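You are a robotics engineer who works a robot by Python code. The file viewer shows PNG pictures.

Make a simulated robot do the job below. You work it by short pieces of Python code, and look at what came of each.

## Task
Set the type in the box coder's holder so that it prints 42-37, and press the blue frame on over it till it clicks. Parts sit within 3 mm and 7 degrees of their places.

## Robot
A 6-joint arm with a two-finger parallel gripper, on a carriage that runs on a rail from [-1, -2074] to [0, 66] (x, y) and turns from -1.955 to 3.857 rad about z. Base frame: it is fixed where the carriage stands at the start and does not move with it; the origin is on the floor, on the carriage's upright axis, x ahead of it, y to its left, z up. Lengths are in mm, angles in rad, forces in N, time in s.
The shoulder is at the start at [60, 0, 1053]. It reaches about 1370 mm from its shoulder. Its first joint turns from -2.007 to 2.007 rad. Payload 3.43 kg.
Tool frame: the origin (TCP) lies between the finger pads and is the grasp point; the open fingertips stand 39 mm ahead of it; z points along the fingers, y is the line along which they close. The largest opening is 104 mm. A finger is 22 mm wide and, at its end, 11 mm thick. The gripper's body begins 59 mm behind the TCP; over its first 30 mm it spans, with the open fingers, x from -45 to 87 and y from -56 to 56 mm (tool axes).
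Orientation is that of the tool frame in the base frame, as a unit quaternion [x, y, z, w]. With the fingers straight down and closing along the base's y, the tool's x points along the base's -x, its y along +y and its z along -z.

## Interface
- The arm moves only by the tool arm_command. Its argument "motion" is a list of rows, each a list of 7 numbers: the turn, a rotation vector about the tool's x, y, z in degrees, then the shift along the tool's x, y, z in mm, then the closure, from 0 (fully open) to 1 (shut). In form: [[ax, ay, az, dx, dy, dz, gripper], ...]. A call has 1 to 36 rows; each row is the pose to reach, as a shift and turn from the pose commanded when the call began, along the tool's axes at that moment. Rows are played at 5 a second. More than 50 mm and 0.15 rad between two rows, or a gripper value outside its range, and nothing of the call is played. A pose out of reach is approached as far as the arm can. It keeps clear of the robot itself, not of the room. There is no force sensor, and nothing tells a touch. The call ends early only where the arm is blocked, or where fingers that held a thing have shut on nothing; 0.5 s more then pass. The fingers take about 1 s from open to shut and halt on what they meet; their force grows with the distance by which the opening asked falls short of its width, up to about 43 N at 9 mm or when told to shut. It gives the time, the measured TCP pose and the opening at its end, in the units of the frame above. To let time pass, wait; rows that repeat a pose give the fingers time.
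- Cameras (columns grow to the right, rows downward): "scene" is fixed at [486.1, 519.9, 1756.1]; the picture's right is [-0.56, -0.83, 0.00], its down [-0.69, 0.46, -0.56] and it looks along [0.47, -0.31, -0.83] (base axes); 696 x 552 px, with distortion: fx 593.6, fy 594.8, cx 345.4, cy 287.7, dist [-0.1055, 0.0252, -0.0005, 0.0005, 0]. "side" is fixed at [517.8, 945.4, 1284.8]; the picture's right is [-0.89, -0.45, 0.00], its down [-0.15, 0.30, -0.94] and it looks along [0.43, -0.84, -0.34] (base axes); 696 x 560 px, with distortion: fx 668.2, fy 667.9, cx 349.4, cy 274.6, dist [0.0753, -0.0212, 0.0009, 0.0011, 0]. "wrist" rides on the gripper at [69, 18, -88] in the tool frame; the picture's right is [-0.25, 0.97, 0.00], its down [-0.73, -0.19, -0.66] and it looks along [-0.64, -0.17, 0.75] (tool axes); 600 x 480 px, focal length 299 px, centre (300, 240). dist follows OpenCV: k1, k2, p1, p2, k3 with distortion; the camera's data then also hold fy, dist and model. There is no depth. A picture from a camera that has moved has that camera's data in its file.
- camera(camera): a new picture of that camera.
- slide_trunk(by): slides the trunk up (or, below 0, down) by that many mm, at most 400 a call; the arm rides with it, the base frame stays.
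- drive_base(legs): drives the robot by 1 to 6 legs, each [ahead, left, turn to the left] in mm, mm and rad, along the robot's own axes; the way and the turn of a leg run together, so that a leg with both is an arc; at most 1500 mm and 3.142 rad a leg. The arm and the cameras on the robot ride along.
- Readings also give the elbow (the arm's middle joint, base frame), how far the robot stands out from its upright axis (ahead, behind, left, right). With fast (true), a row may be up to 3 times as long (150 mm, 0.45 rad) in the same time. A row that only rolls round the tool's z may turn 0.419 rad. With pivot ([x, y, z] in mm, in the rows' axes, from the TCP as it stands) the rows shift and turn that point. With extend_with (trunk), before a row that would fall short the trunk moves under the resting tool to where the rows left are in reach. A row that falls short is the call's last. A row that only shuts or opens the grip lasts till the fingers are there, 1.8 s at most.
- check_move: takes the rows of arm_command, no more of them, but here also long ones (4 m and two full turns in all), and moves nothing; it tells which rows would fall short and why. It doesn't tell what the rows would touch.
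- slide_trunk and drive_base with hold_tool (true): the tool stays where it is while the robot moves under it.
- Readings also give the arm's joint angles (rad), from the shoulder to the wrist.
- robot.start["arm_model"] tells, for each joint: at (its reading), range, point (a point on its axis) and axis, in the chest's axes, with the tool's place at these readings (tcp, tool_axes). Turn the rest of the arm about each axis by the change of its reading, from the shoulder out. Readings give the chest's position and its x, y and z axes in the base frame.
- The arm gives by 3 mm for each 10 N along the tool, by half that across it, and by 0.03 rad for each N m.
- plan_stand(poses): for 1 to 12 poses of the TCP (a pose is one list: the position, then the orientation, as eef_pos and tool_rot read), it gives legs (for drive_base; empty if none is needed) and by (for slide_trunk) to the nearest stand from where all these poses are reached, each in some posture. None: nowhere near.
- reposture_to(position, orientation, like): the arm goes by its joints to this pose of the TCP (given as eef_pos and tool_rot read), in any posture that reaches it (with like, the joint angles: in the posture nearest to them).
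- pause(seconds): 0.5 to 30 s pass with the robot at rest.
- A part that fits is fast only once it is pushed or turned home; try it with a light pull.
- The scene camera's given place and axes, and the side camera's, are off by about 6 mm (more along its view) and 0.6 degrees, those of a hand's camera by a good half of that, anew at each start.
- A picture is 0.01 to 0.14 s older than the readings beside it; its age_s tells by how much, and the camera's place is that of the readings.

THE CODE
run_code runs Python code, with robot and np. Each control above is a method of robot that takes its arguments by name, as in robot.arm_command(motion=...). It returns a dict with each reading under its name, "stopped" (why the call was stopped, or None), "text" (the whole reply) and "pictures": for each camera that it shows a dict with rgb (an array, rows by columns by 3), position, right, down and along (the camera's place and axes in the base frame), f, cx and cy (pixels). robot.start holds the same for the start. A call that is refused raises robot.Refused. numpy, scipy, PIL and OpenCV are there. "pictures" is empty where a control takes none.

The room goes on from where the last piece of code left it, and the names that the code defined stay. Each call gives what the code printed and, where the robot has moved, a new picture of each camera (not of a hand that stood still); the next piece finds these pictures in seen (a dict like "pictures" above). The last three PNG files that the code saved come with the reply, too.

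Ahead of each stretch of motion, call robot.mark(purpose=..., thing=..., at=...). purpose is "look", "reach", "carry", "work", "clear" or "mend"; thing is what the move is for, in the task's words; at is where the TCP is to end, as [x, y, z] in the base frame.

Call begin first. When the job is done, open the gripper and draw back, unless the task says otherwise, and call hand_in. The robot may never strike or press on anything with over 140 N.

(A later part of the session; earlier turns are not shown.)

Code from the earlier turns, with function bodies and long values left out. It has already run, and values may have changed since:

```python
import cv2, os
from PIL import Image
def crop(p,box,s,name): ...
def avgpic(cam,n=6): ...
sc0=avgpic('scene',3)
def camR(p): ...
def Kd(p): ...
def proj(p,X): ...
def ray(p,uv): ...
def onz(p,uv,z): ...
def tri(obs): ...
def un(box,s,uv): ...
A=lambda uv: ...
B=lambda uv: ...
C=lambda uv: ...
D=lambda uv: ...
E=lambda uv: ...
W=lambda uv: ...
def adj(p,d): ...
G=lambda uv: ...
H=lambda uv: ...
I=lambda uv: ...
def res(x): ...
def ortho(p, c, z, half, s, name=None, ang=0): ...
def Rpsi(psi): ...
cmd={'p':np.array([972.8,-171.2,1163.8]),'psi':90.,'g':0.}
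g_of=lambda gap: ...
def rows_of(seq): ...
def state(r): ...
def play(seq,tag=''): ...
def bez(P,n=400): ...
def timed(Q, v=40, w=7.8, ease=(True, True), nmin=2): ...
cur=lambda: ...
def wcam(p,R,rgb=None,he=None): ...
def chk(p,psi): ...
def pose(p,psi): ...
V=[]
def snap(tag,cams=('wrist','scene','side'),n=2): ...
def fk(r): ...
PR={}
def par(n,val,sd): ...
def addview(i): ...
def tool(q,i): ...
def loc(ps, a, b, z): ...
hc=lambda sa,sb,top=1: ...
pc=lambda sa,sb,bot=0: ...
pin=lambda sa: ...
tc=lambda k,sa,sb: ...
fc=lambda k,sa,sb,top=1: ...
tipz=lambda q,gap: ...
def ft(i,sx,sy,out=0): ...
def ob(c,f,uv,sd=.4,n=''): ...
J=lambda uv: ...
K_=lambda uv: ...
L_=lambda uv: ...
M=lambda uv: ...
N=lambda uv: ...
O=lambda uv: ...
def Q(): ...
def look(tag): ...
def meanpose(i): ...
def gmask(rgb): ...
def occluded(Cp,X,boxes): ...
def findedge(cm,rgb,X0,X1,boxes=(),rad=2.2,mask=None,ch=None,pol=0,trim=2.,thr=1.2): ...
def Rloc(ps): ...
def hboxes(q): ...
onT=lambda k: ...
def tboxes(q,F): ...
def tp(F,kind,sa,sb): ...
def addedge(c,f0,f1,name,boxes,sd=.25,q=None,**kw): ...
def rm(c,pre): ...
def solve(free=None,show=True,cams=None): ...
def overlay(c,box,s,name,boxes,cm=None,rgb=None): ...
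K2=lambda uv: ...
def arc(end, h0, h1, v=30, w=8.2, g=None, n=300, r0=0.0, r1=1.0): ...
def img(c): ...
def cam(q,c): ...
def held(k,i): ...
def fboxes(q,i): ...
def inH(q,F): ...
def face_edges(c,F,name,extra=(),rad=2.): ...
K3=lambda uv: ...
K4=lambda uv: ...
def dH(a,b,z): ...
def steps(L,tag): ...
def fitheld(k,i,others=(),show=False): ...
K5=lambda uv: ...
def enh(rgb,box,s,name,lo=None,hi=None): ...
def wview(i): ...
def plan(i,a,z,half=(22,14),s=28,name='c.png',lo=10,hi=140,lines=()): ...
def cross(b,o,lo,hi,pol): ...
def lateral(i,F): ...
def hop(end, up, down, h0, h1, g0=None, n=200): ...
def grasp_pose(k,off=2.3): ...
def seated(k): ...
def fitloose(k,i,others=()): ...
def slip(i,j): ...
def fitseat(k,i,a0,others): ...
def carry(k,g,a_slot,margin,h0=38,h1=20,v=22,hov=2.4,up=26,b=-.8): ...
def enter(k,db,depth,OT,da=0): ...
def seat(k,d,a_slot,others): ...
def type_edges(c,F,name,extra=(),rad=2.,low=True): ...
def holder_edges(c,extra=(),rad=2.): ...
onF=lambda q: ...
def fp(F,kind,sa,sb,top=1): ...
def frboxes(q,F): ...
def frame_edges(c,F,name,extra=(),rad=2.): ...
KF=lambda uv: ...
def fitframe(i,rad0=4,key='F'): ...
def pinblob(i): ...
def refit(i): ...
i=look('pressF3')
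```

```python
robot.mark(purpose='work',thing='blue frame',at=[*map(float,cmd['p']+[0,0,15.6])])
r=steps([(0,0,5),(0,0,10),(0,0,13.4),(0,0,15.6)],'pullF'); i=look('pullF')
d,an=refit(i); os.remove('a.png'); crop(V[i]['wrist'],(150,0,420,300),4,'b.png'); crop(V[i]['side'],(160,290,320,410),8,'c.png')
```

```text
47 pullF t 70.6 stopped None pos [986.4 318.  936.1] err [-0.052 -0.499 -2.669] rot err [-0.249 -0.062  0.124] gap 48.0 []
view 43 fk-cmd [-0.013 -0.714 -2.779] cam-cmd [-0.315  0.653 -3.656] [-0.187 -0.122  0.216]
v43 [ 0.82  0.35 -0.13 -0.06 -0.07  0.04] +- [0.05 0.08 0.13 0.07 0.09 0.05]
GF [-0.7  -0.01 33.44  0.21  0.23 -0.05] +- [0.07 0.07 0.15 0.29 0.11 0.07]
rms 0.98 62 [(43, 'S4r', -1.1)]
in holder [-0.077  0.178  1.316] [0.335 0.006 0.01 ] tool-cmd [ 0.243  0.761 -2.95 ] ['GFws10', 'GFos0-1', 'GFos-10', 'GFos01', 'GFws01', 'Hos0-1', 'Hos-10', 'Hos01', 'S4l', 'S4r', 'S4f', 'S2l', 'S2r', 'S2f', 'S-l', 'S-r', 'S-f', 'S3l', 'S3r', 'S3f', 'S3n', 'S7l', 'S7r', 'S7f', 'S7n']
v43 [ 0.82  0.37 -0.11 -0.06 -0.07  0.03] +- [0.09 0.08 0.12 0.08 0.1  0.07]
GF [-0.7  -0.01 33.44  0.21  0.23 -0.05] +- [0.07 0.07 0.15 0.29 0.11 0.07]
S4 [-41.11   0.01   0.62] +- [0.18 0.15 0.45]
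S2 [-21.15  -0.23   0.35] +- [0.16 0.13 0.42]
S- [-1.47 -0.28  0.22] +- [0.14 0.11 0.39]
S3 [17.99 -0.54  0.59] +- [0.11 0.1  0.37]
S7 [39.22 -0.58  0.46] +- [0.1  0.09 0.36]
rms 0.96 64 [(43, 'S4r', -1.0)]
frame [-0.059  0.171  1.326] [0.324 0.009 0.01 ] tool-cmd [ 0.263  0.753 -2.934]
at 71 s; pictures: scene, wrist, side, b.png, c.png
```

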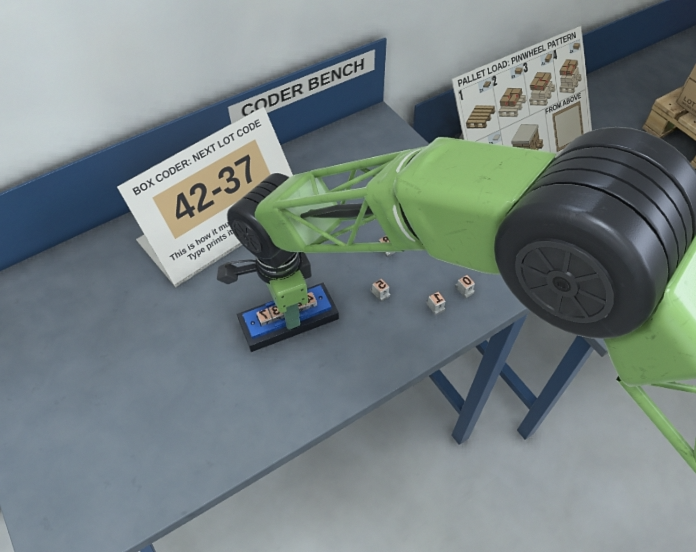

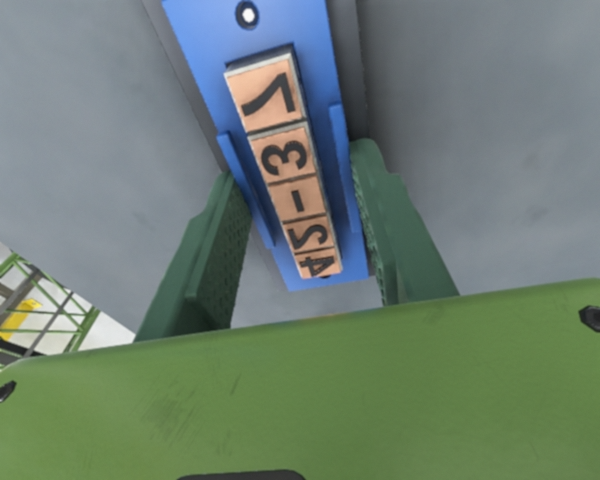

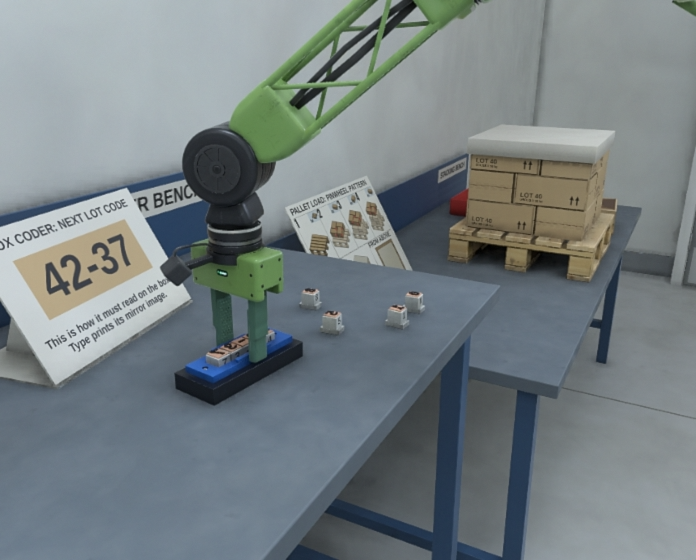

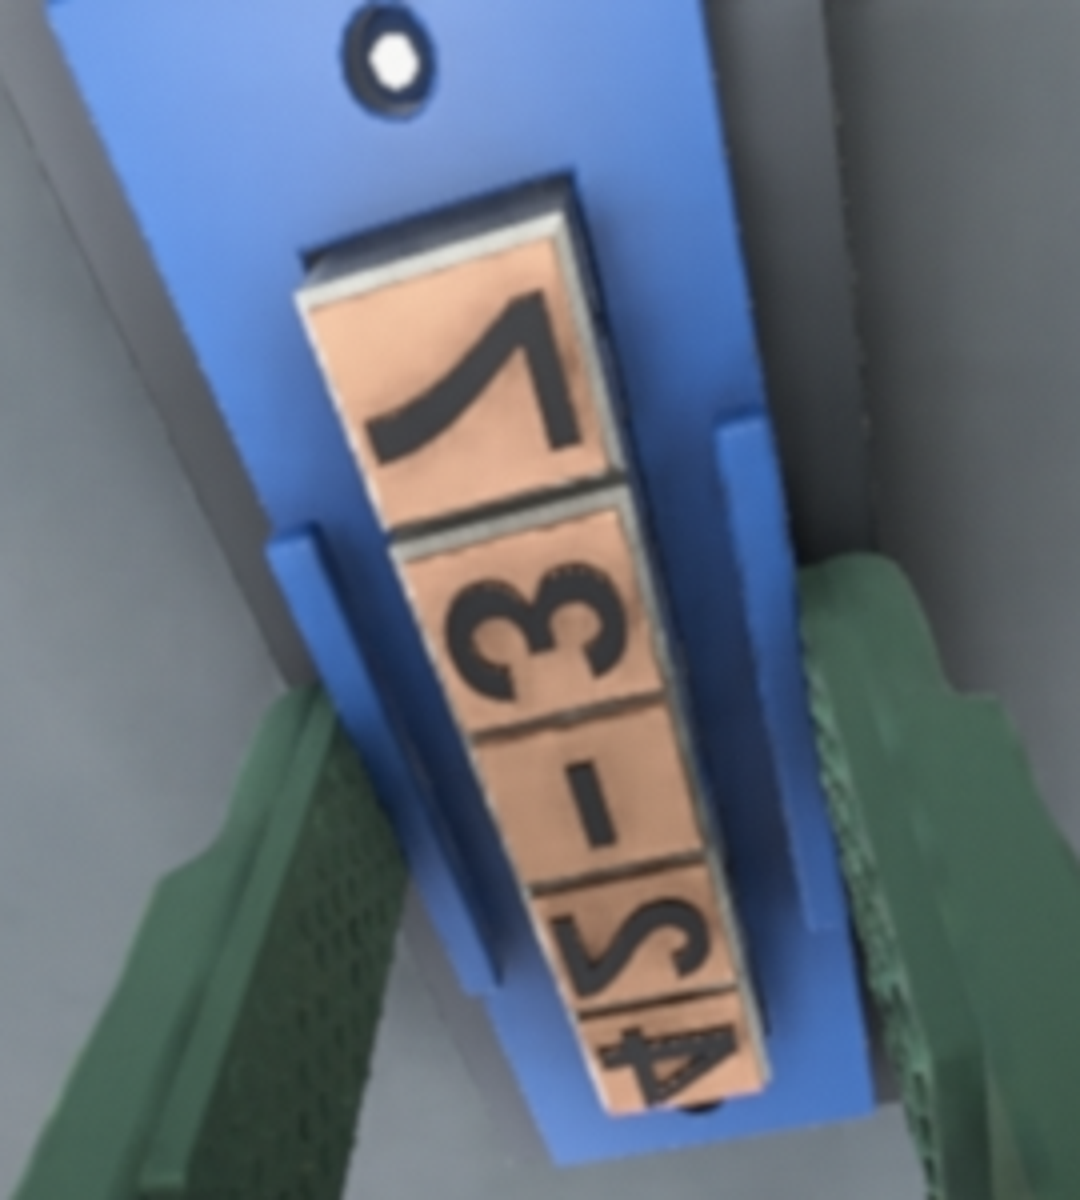

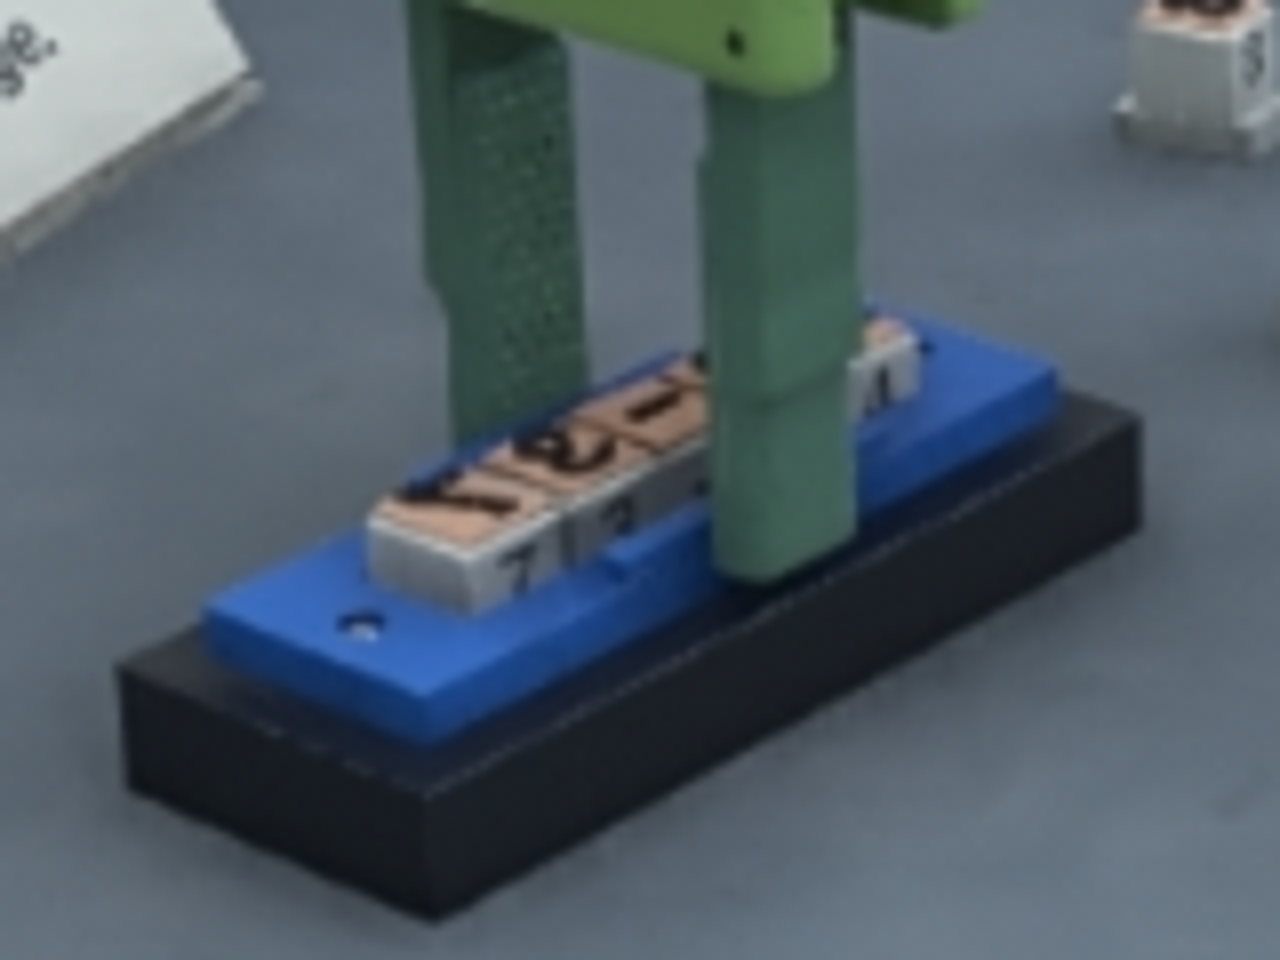

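```python
robot.mark(purpose='clear',thing='blue frame',at=[*map(float,cmd['p']+[0,0,130])])
r=steps([(0,0,-2.2,0,1.),(0,0,-2.2,0,g_of(62)),(0,0,10,0,g_of(62)),(0,0,38,0,0),(0,0,78,0,0),(0,0,113,0,0),(0,0,130,0,0)],'clear'); i=look('clear'); meanpose(i)
q=Q()
im=ortho(wview(i),q['H'],q['zt'][0]+q['Hd'][2]+20,(90,40),7,None,q['H'][2]); Image.fromarray(np.vstack([im,im[:,::-1]])).save('a.png')
crop(V[i]['side'],(160,290,320,410),8,'b.png')
Image.fromarray(np.hstack([np.array(crop(p,(220,200,490,400),2.6,'c.png')) for p in (sc0,V[i]['scene'])])).save('c.png')
```

```text
48 clear t 72.8 stopped None pos [ 985.3  318.9 1069.6] err [-1.152  0.401  0.831] rot err [-0.249 -0.062  0.124] gap 103.8 []
view 44 fk-cmd [-2.522  1.047  1.223] cam-cmd [-0.935  1.588  0.524] [-0.179 -0.141  0.172]
at 73 s; pictures: scene, wrist, side, a.png, b.png, c.png
```

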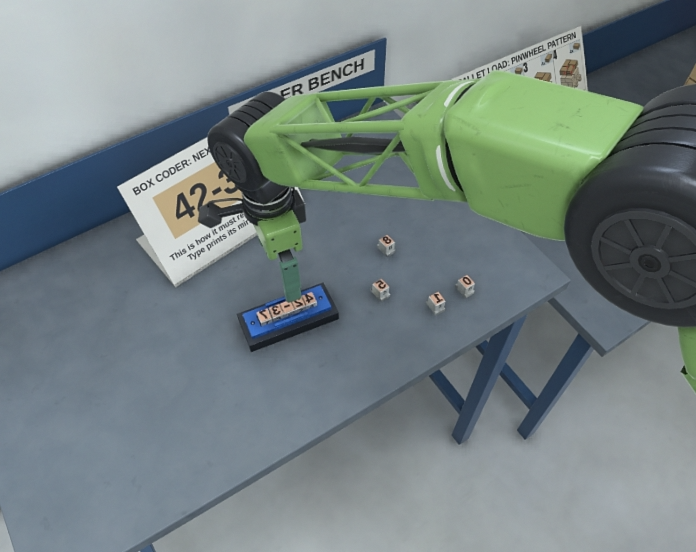

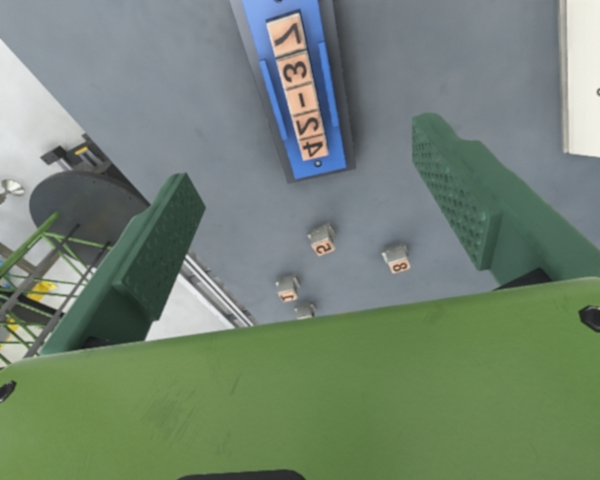

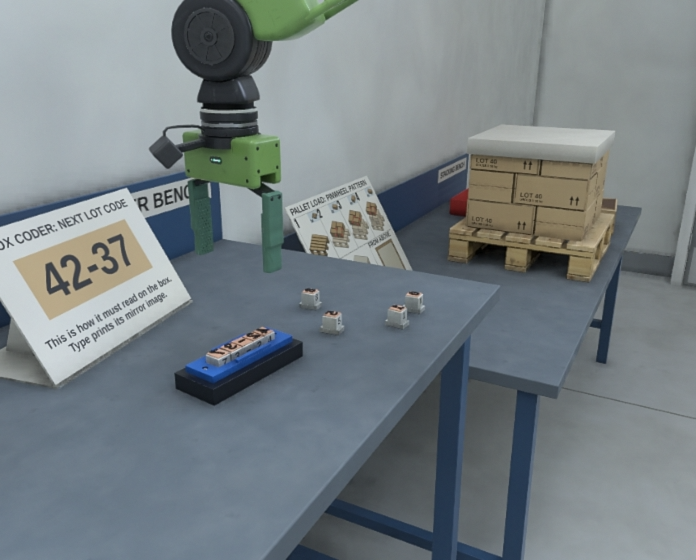

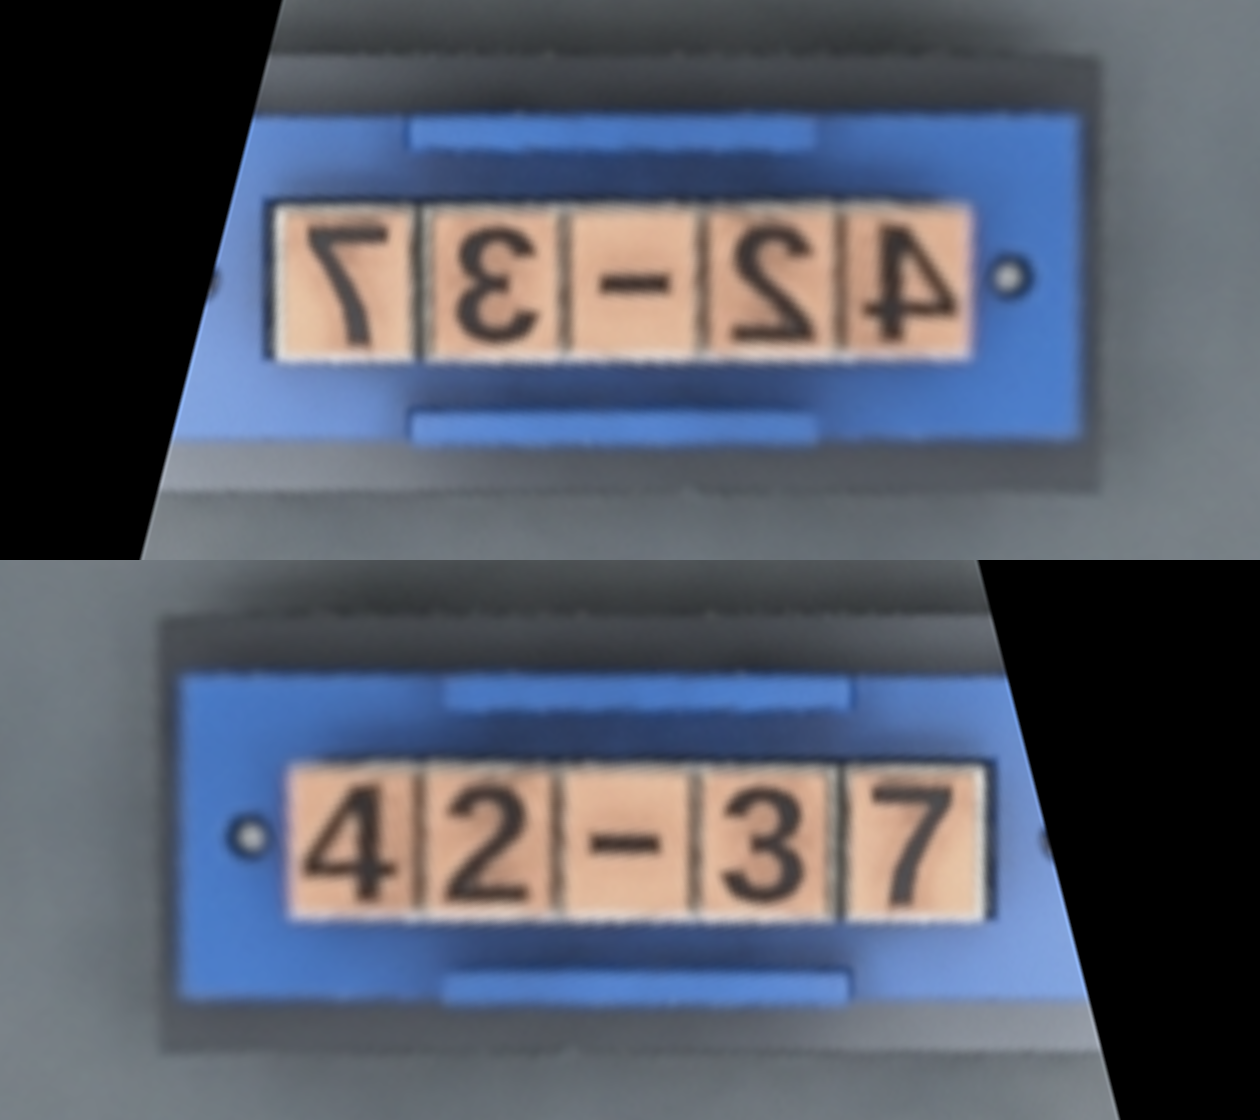

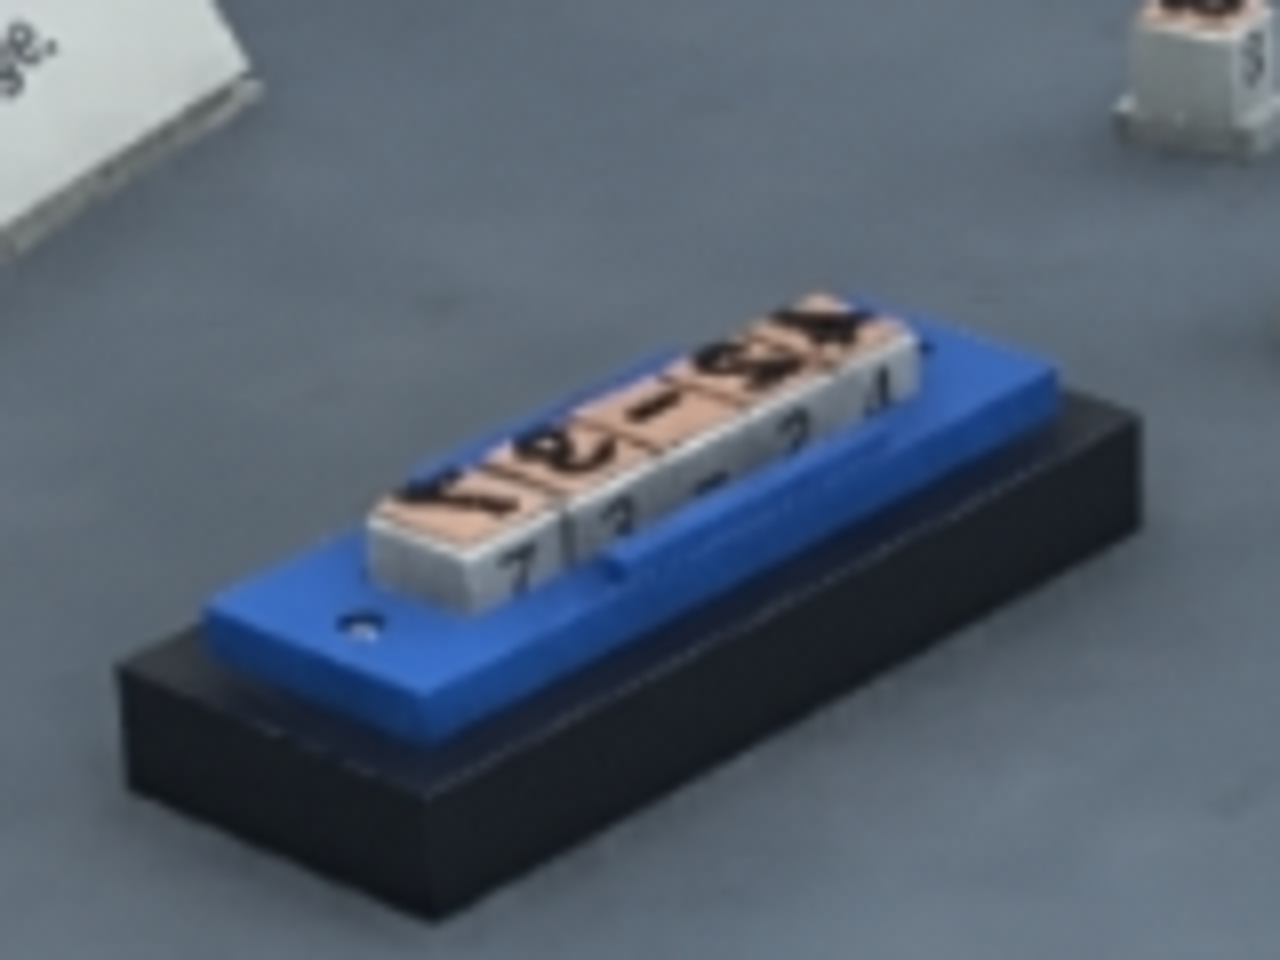

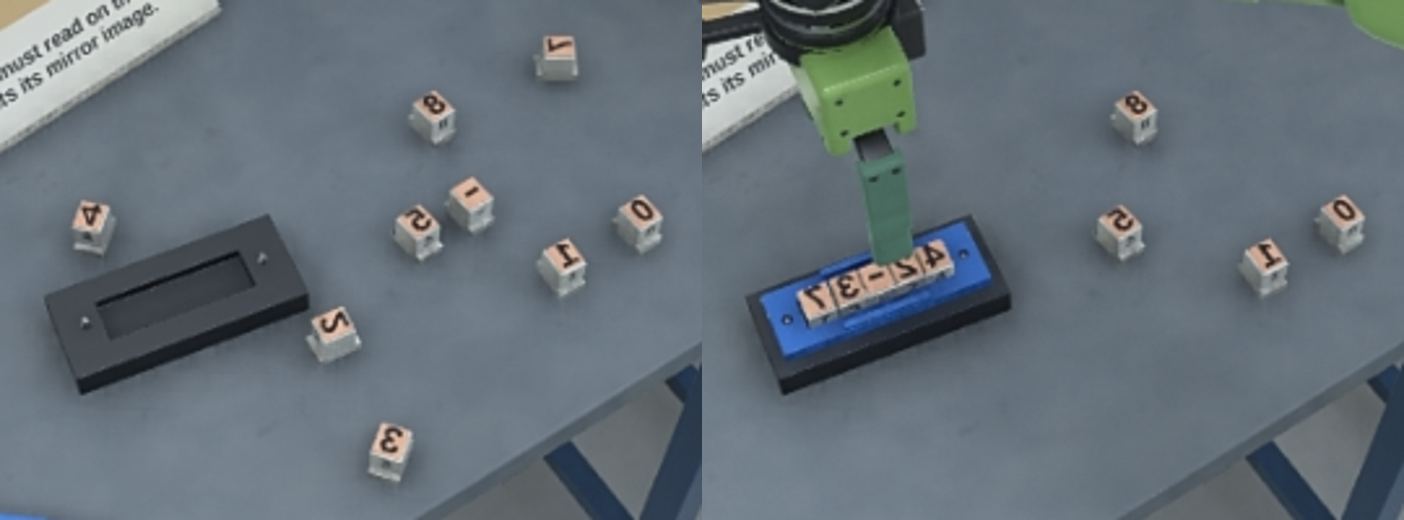

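Request:
hand_in()

```text
Handed in.
```

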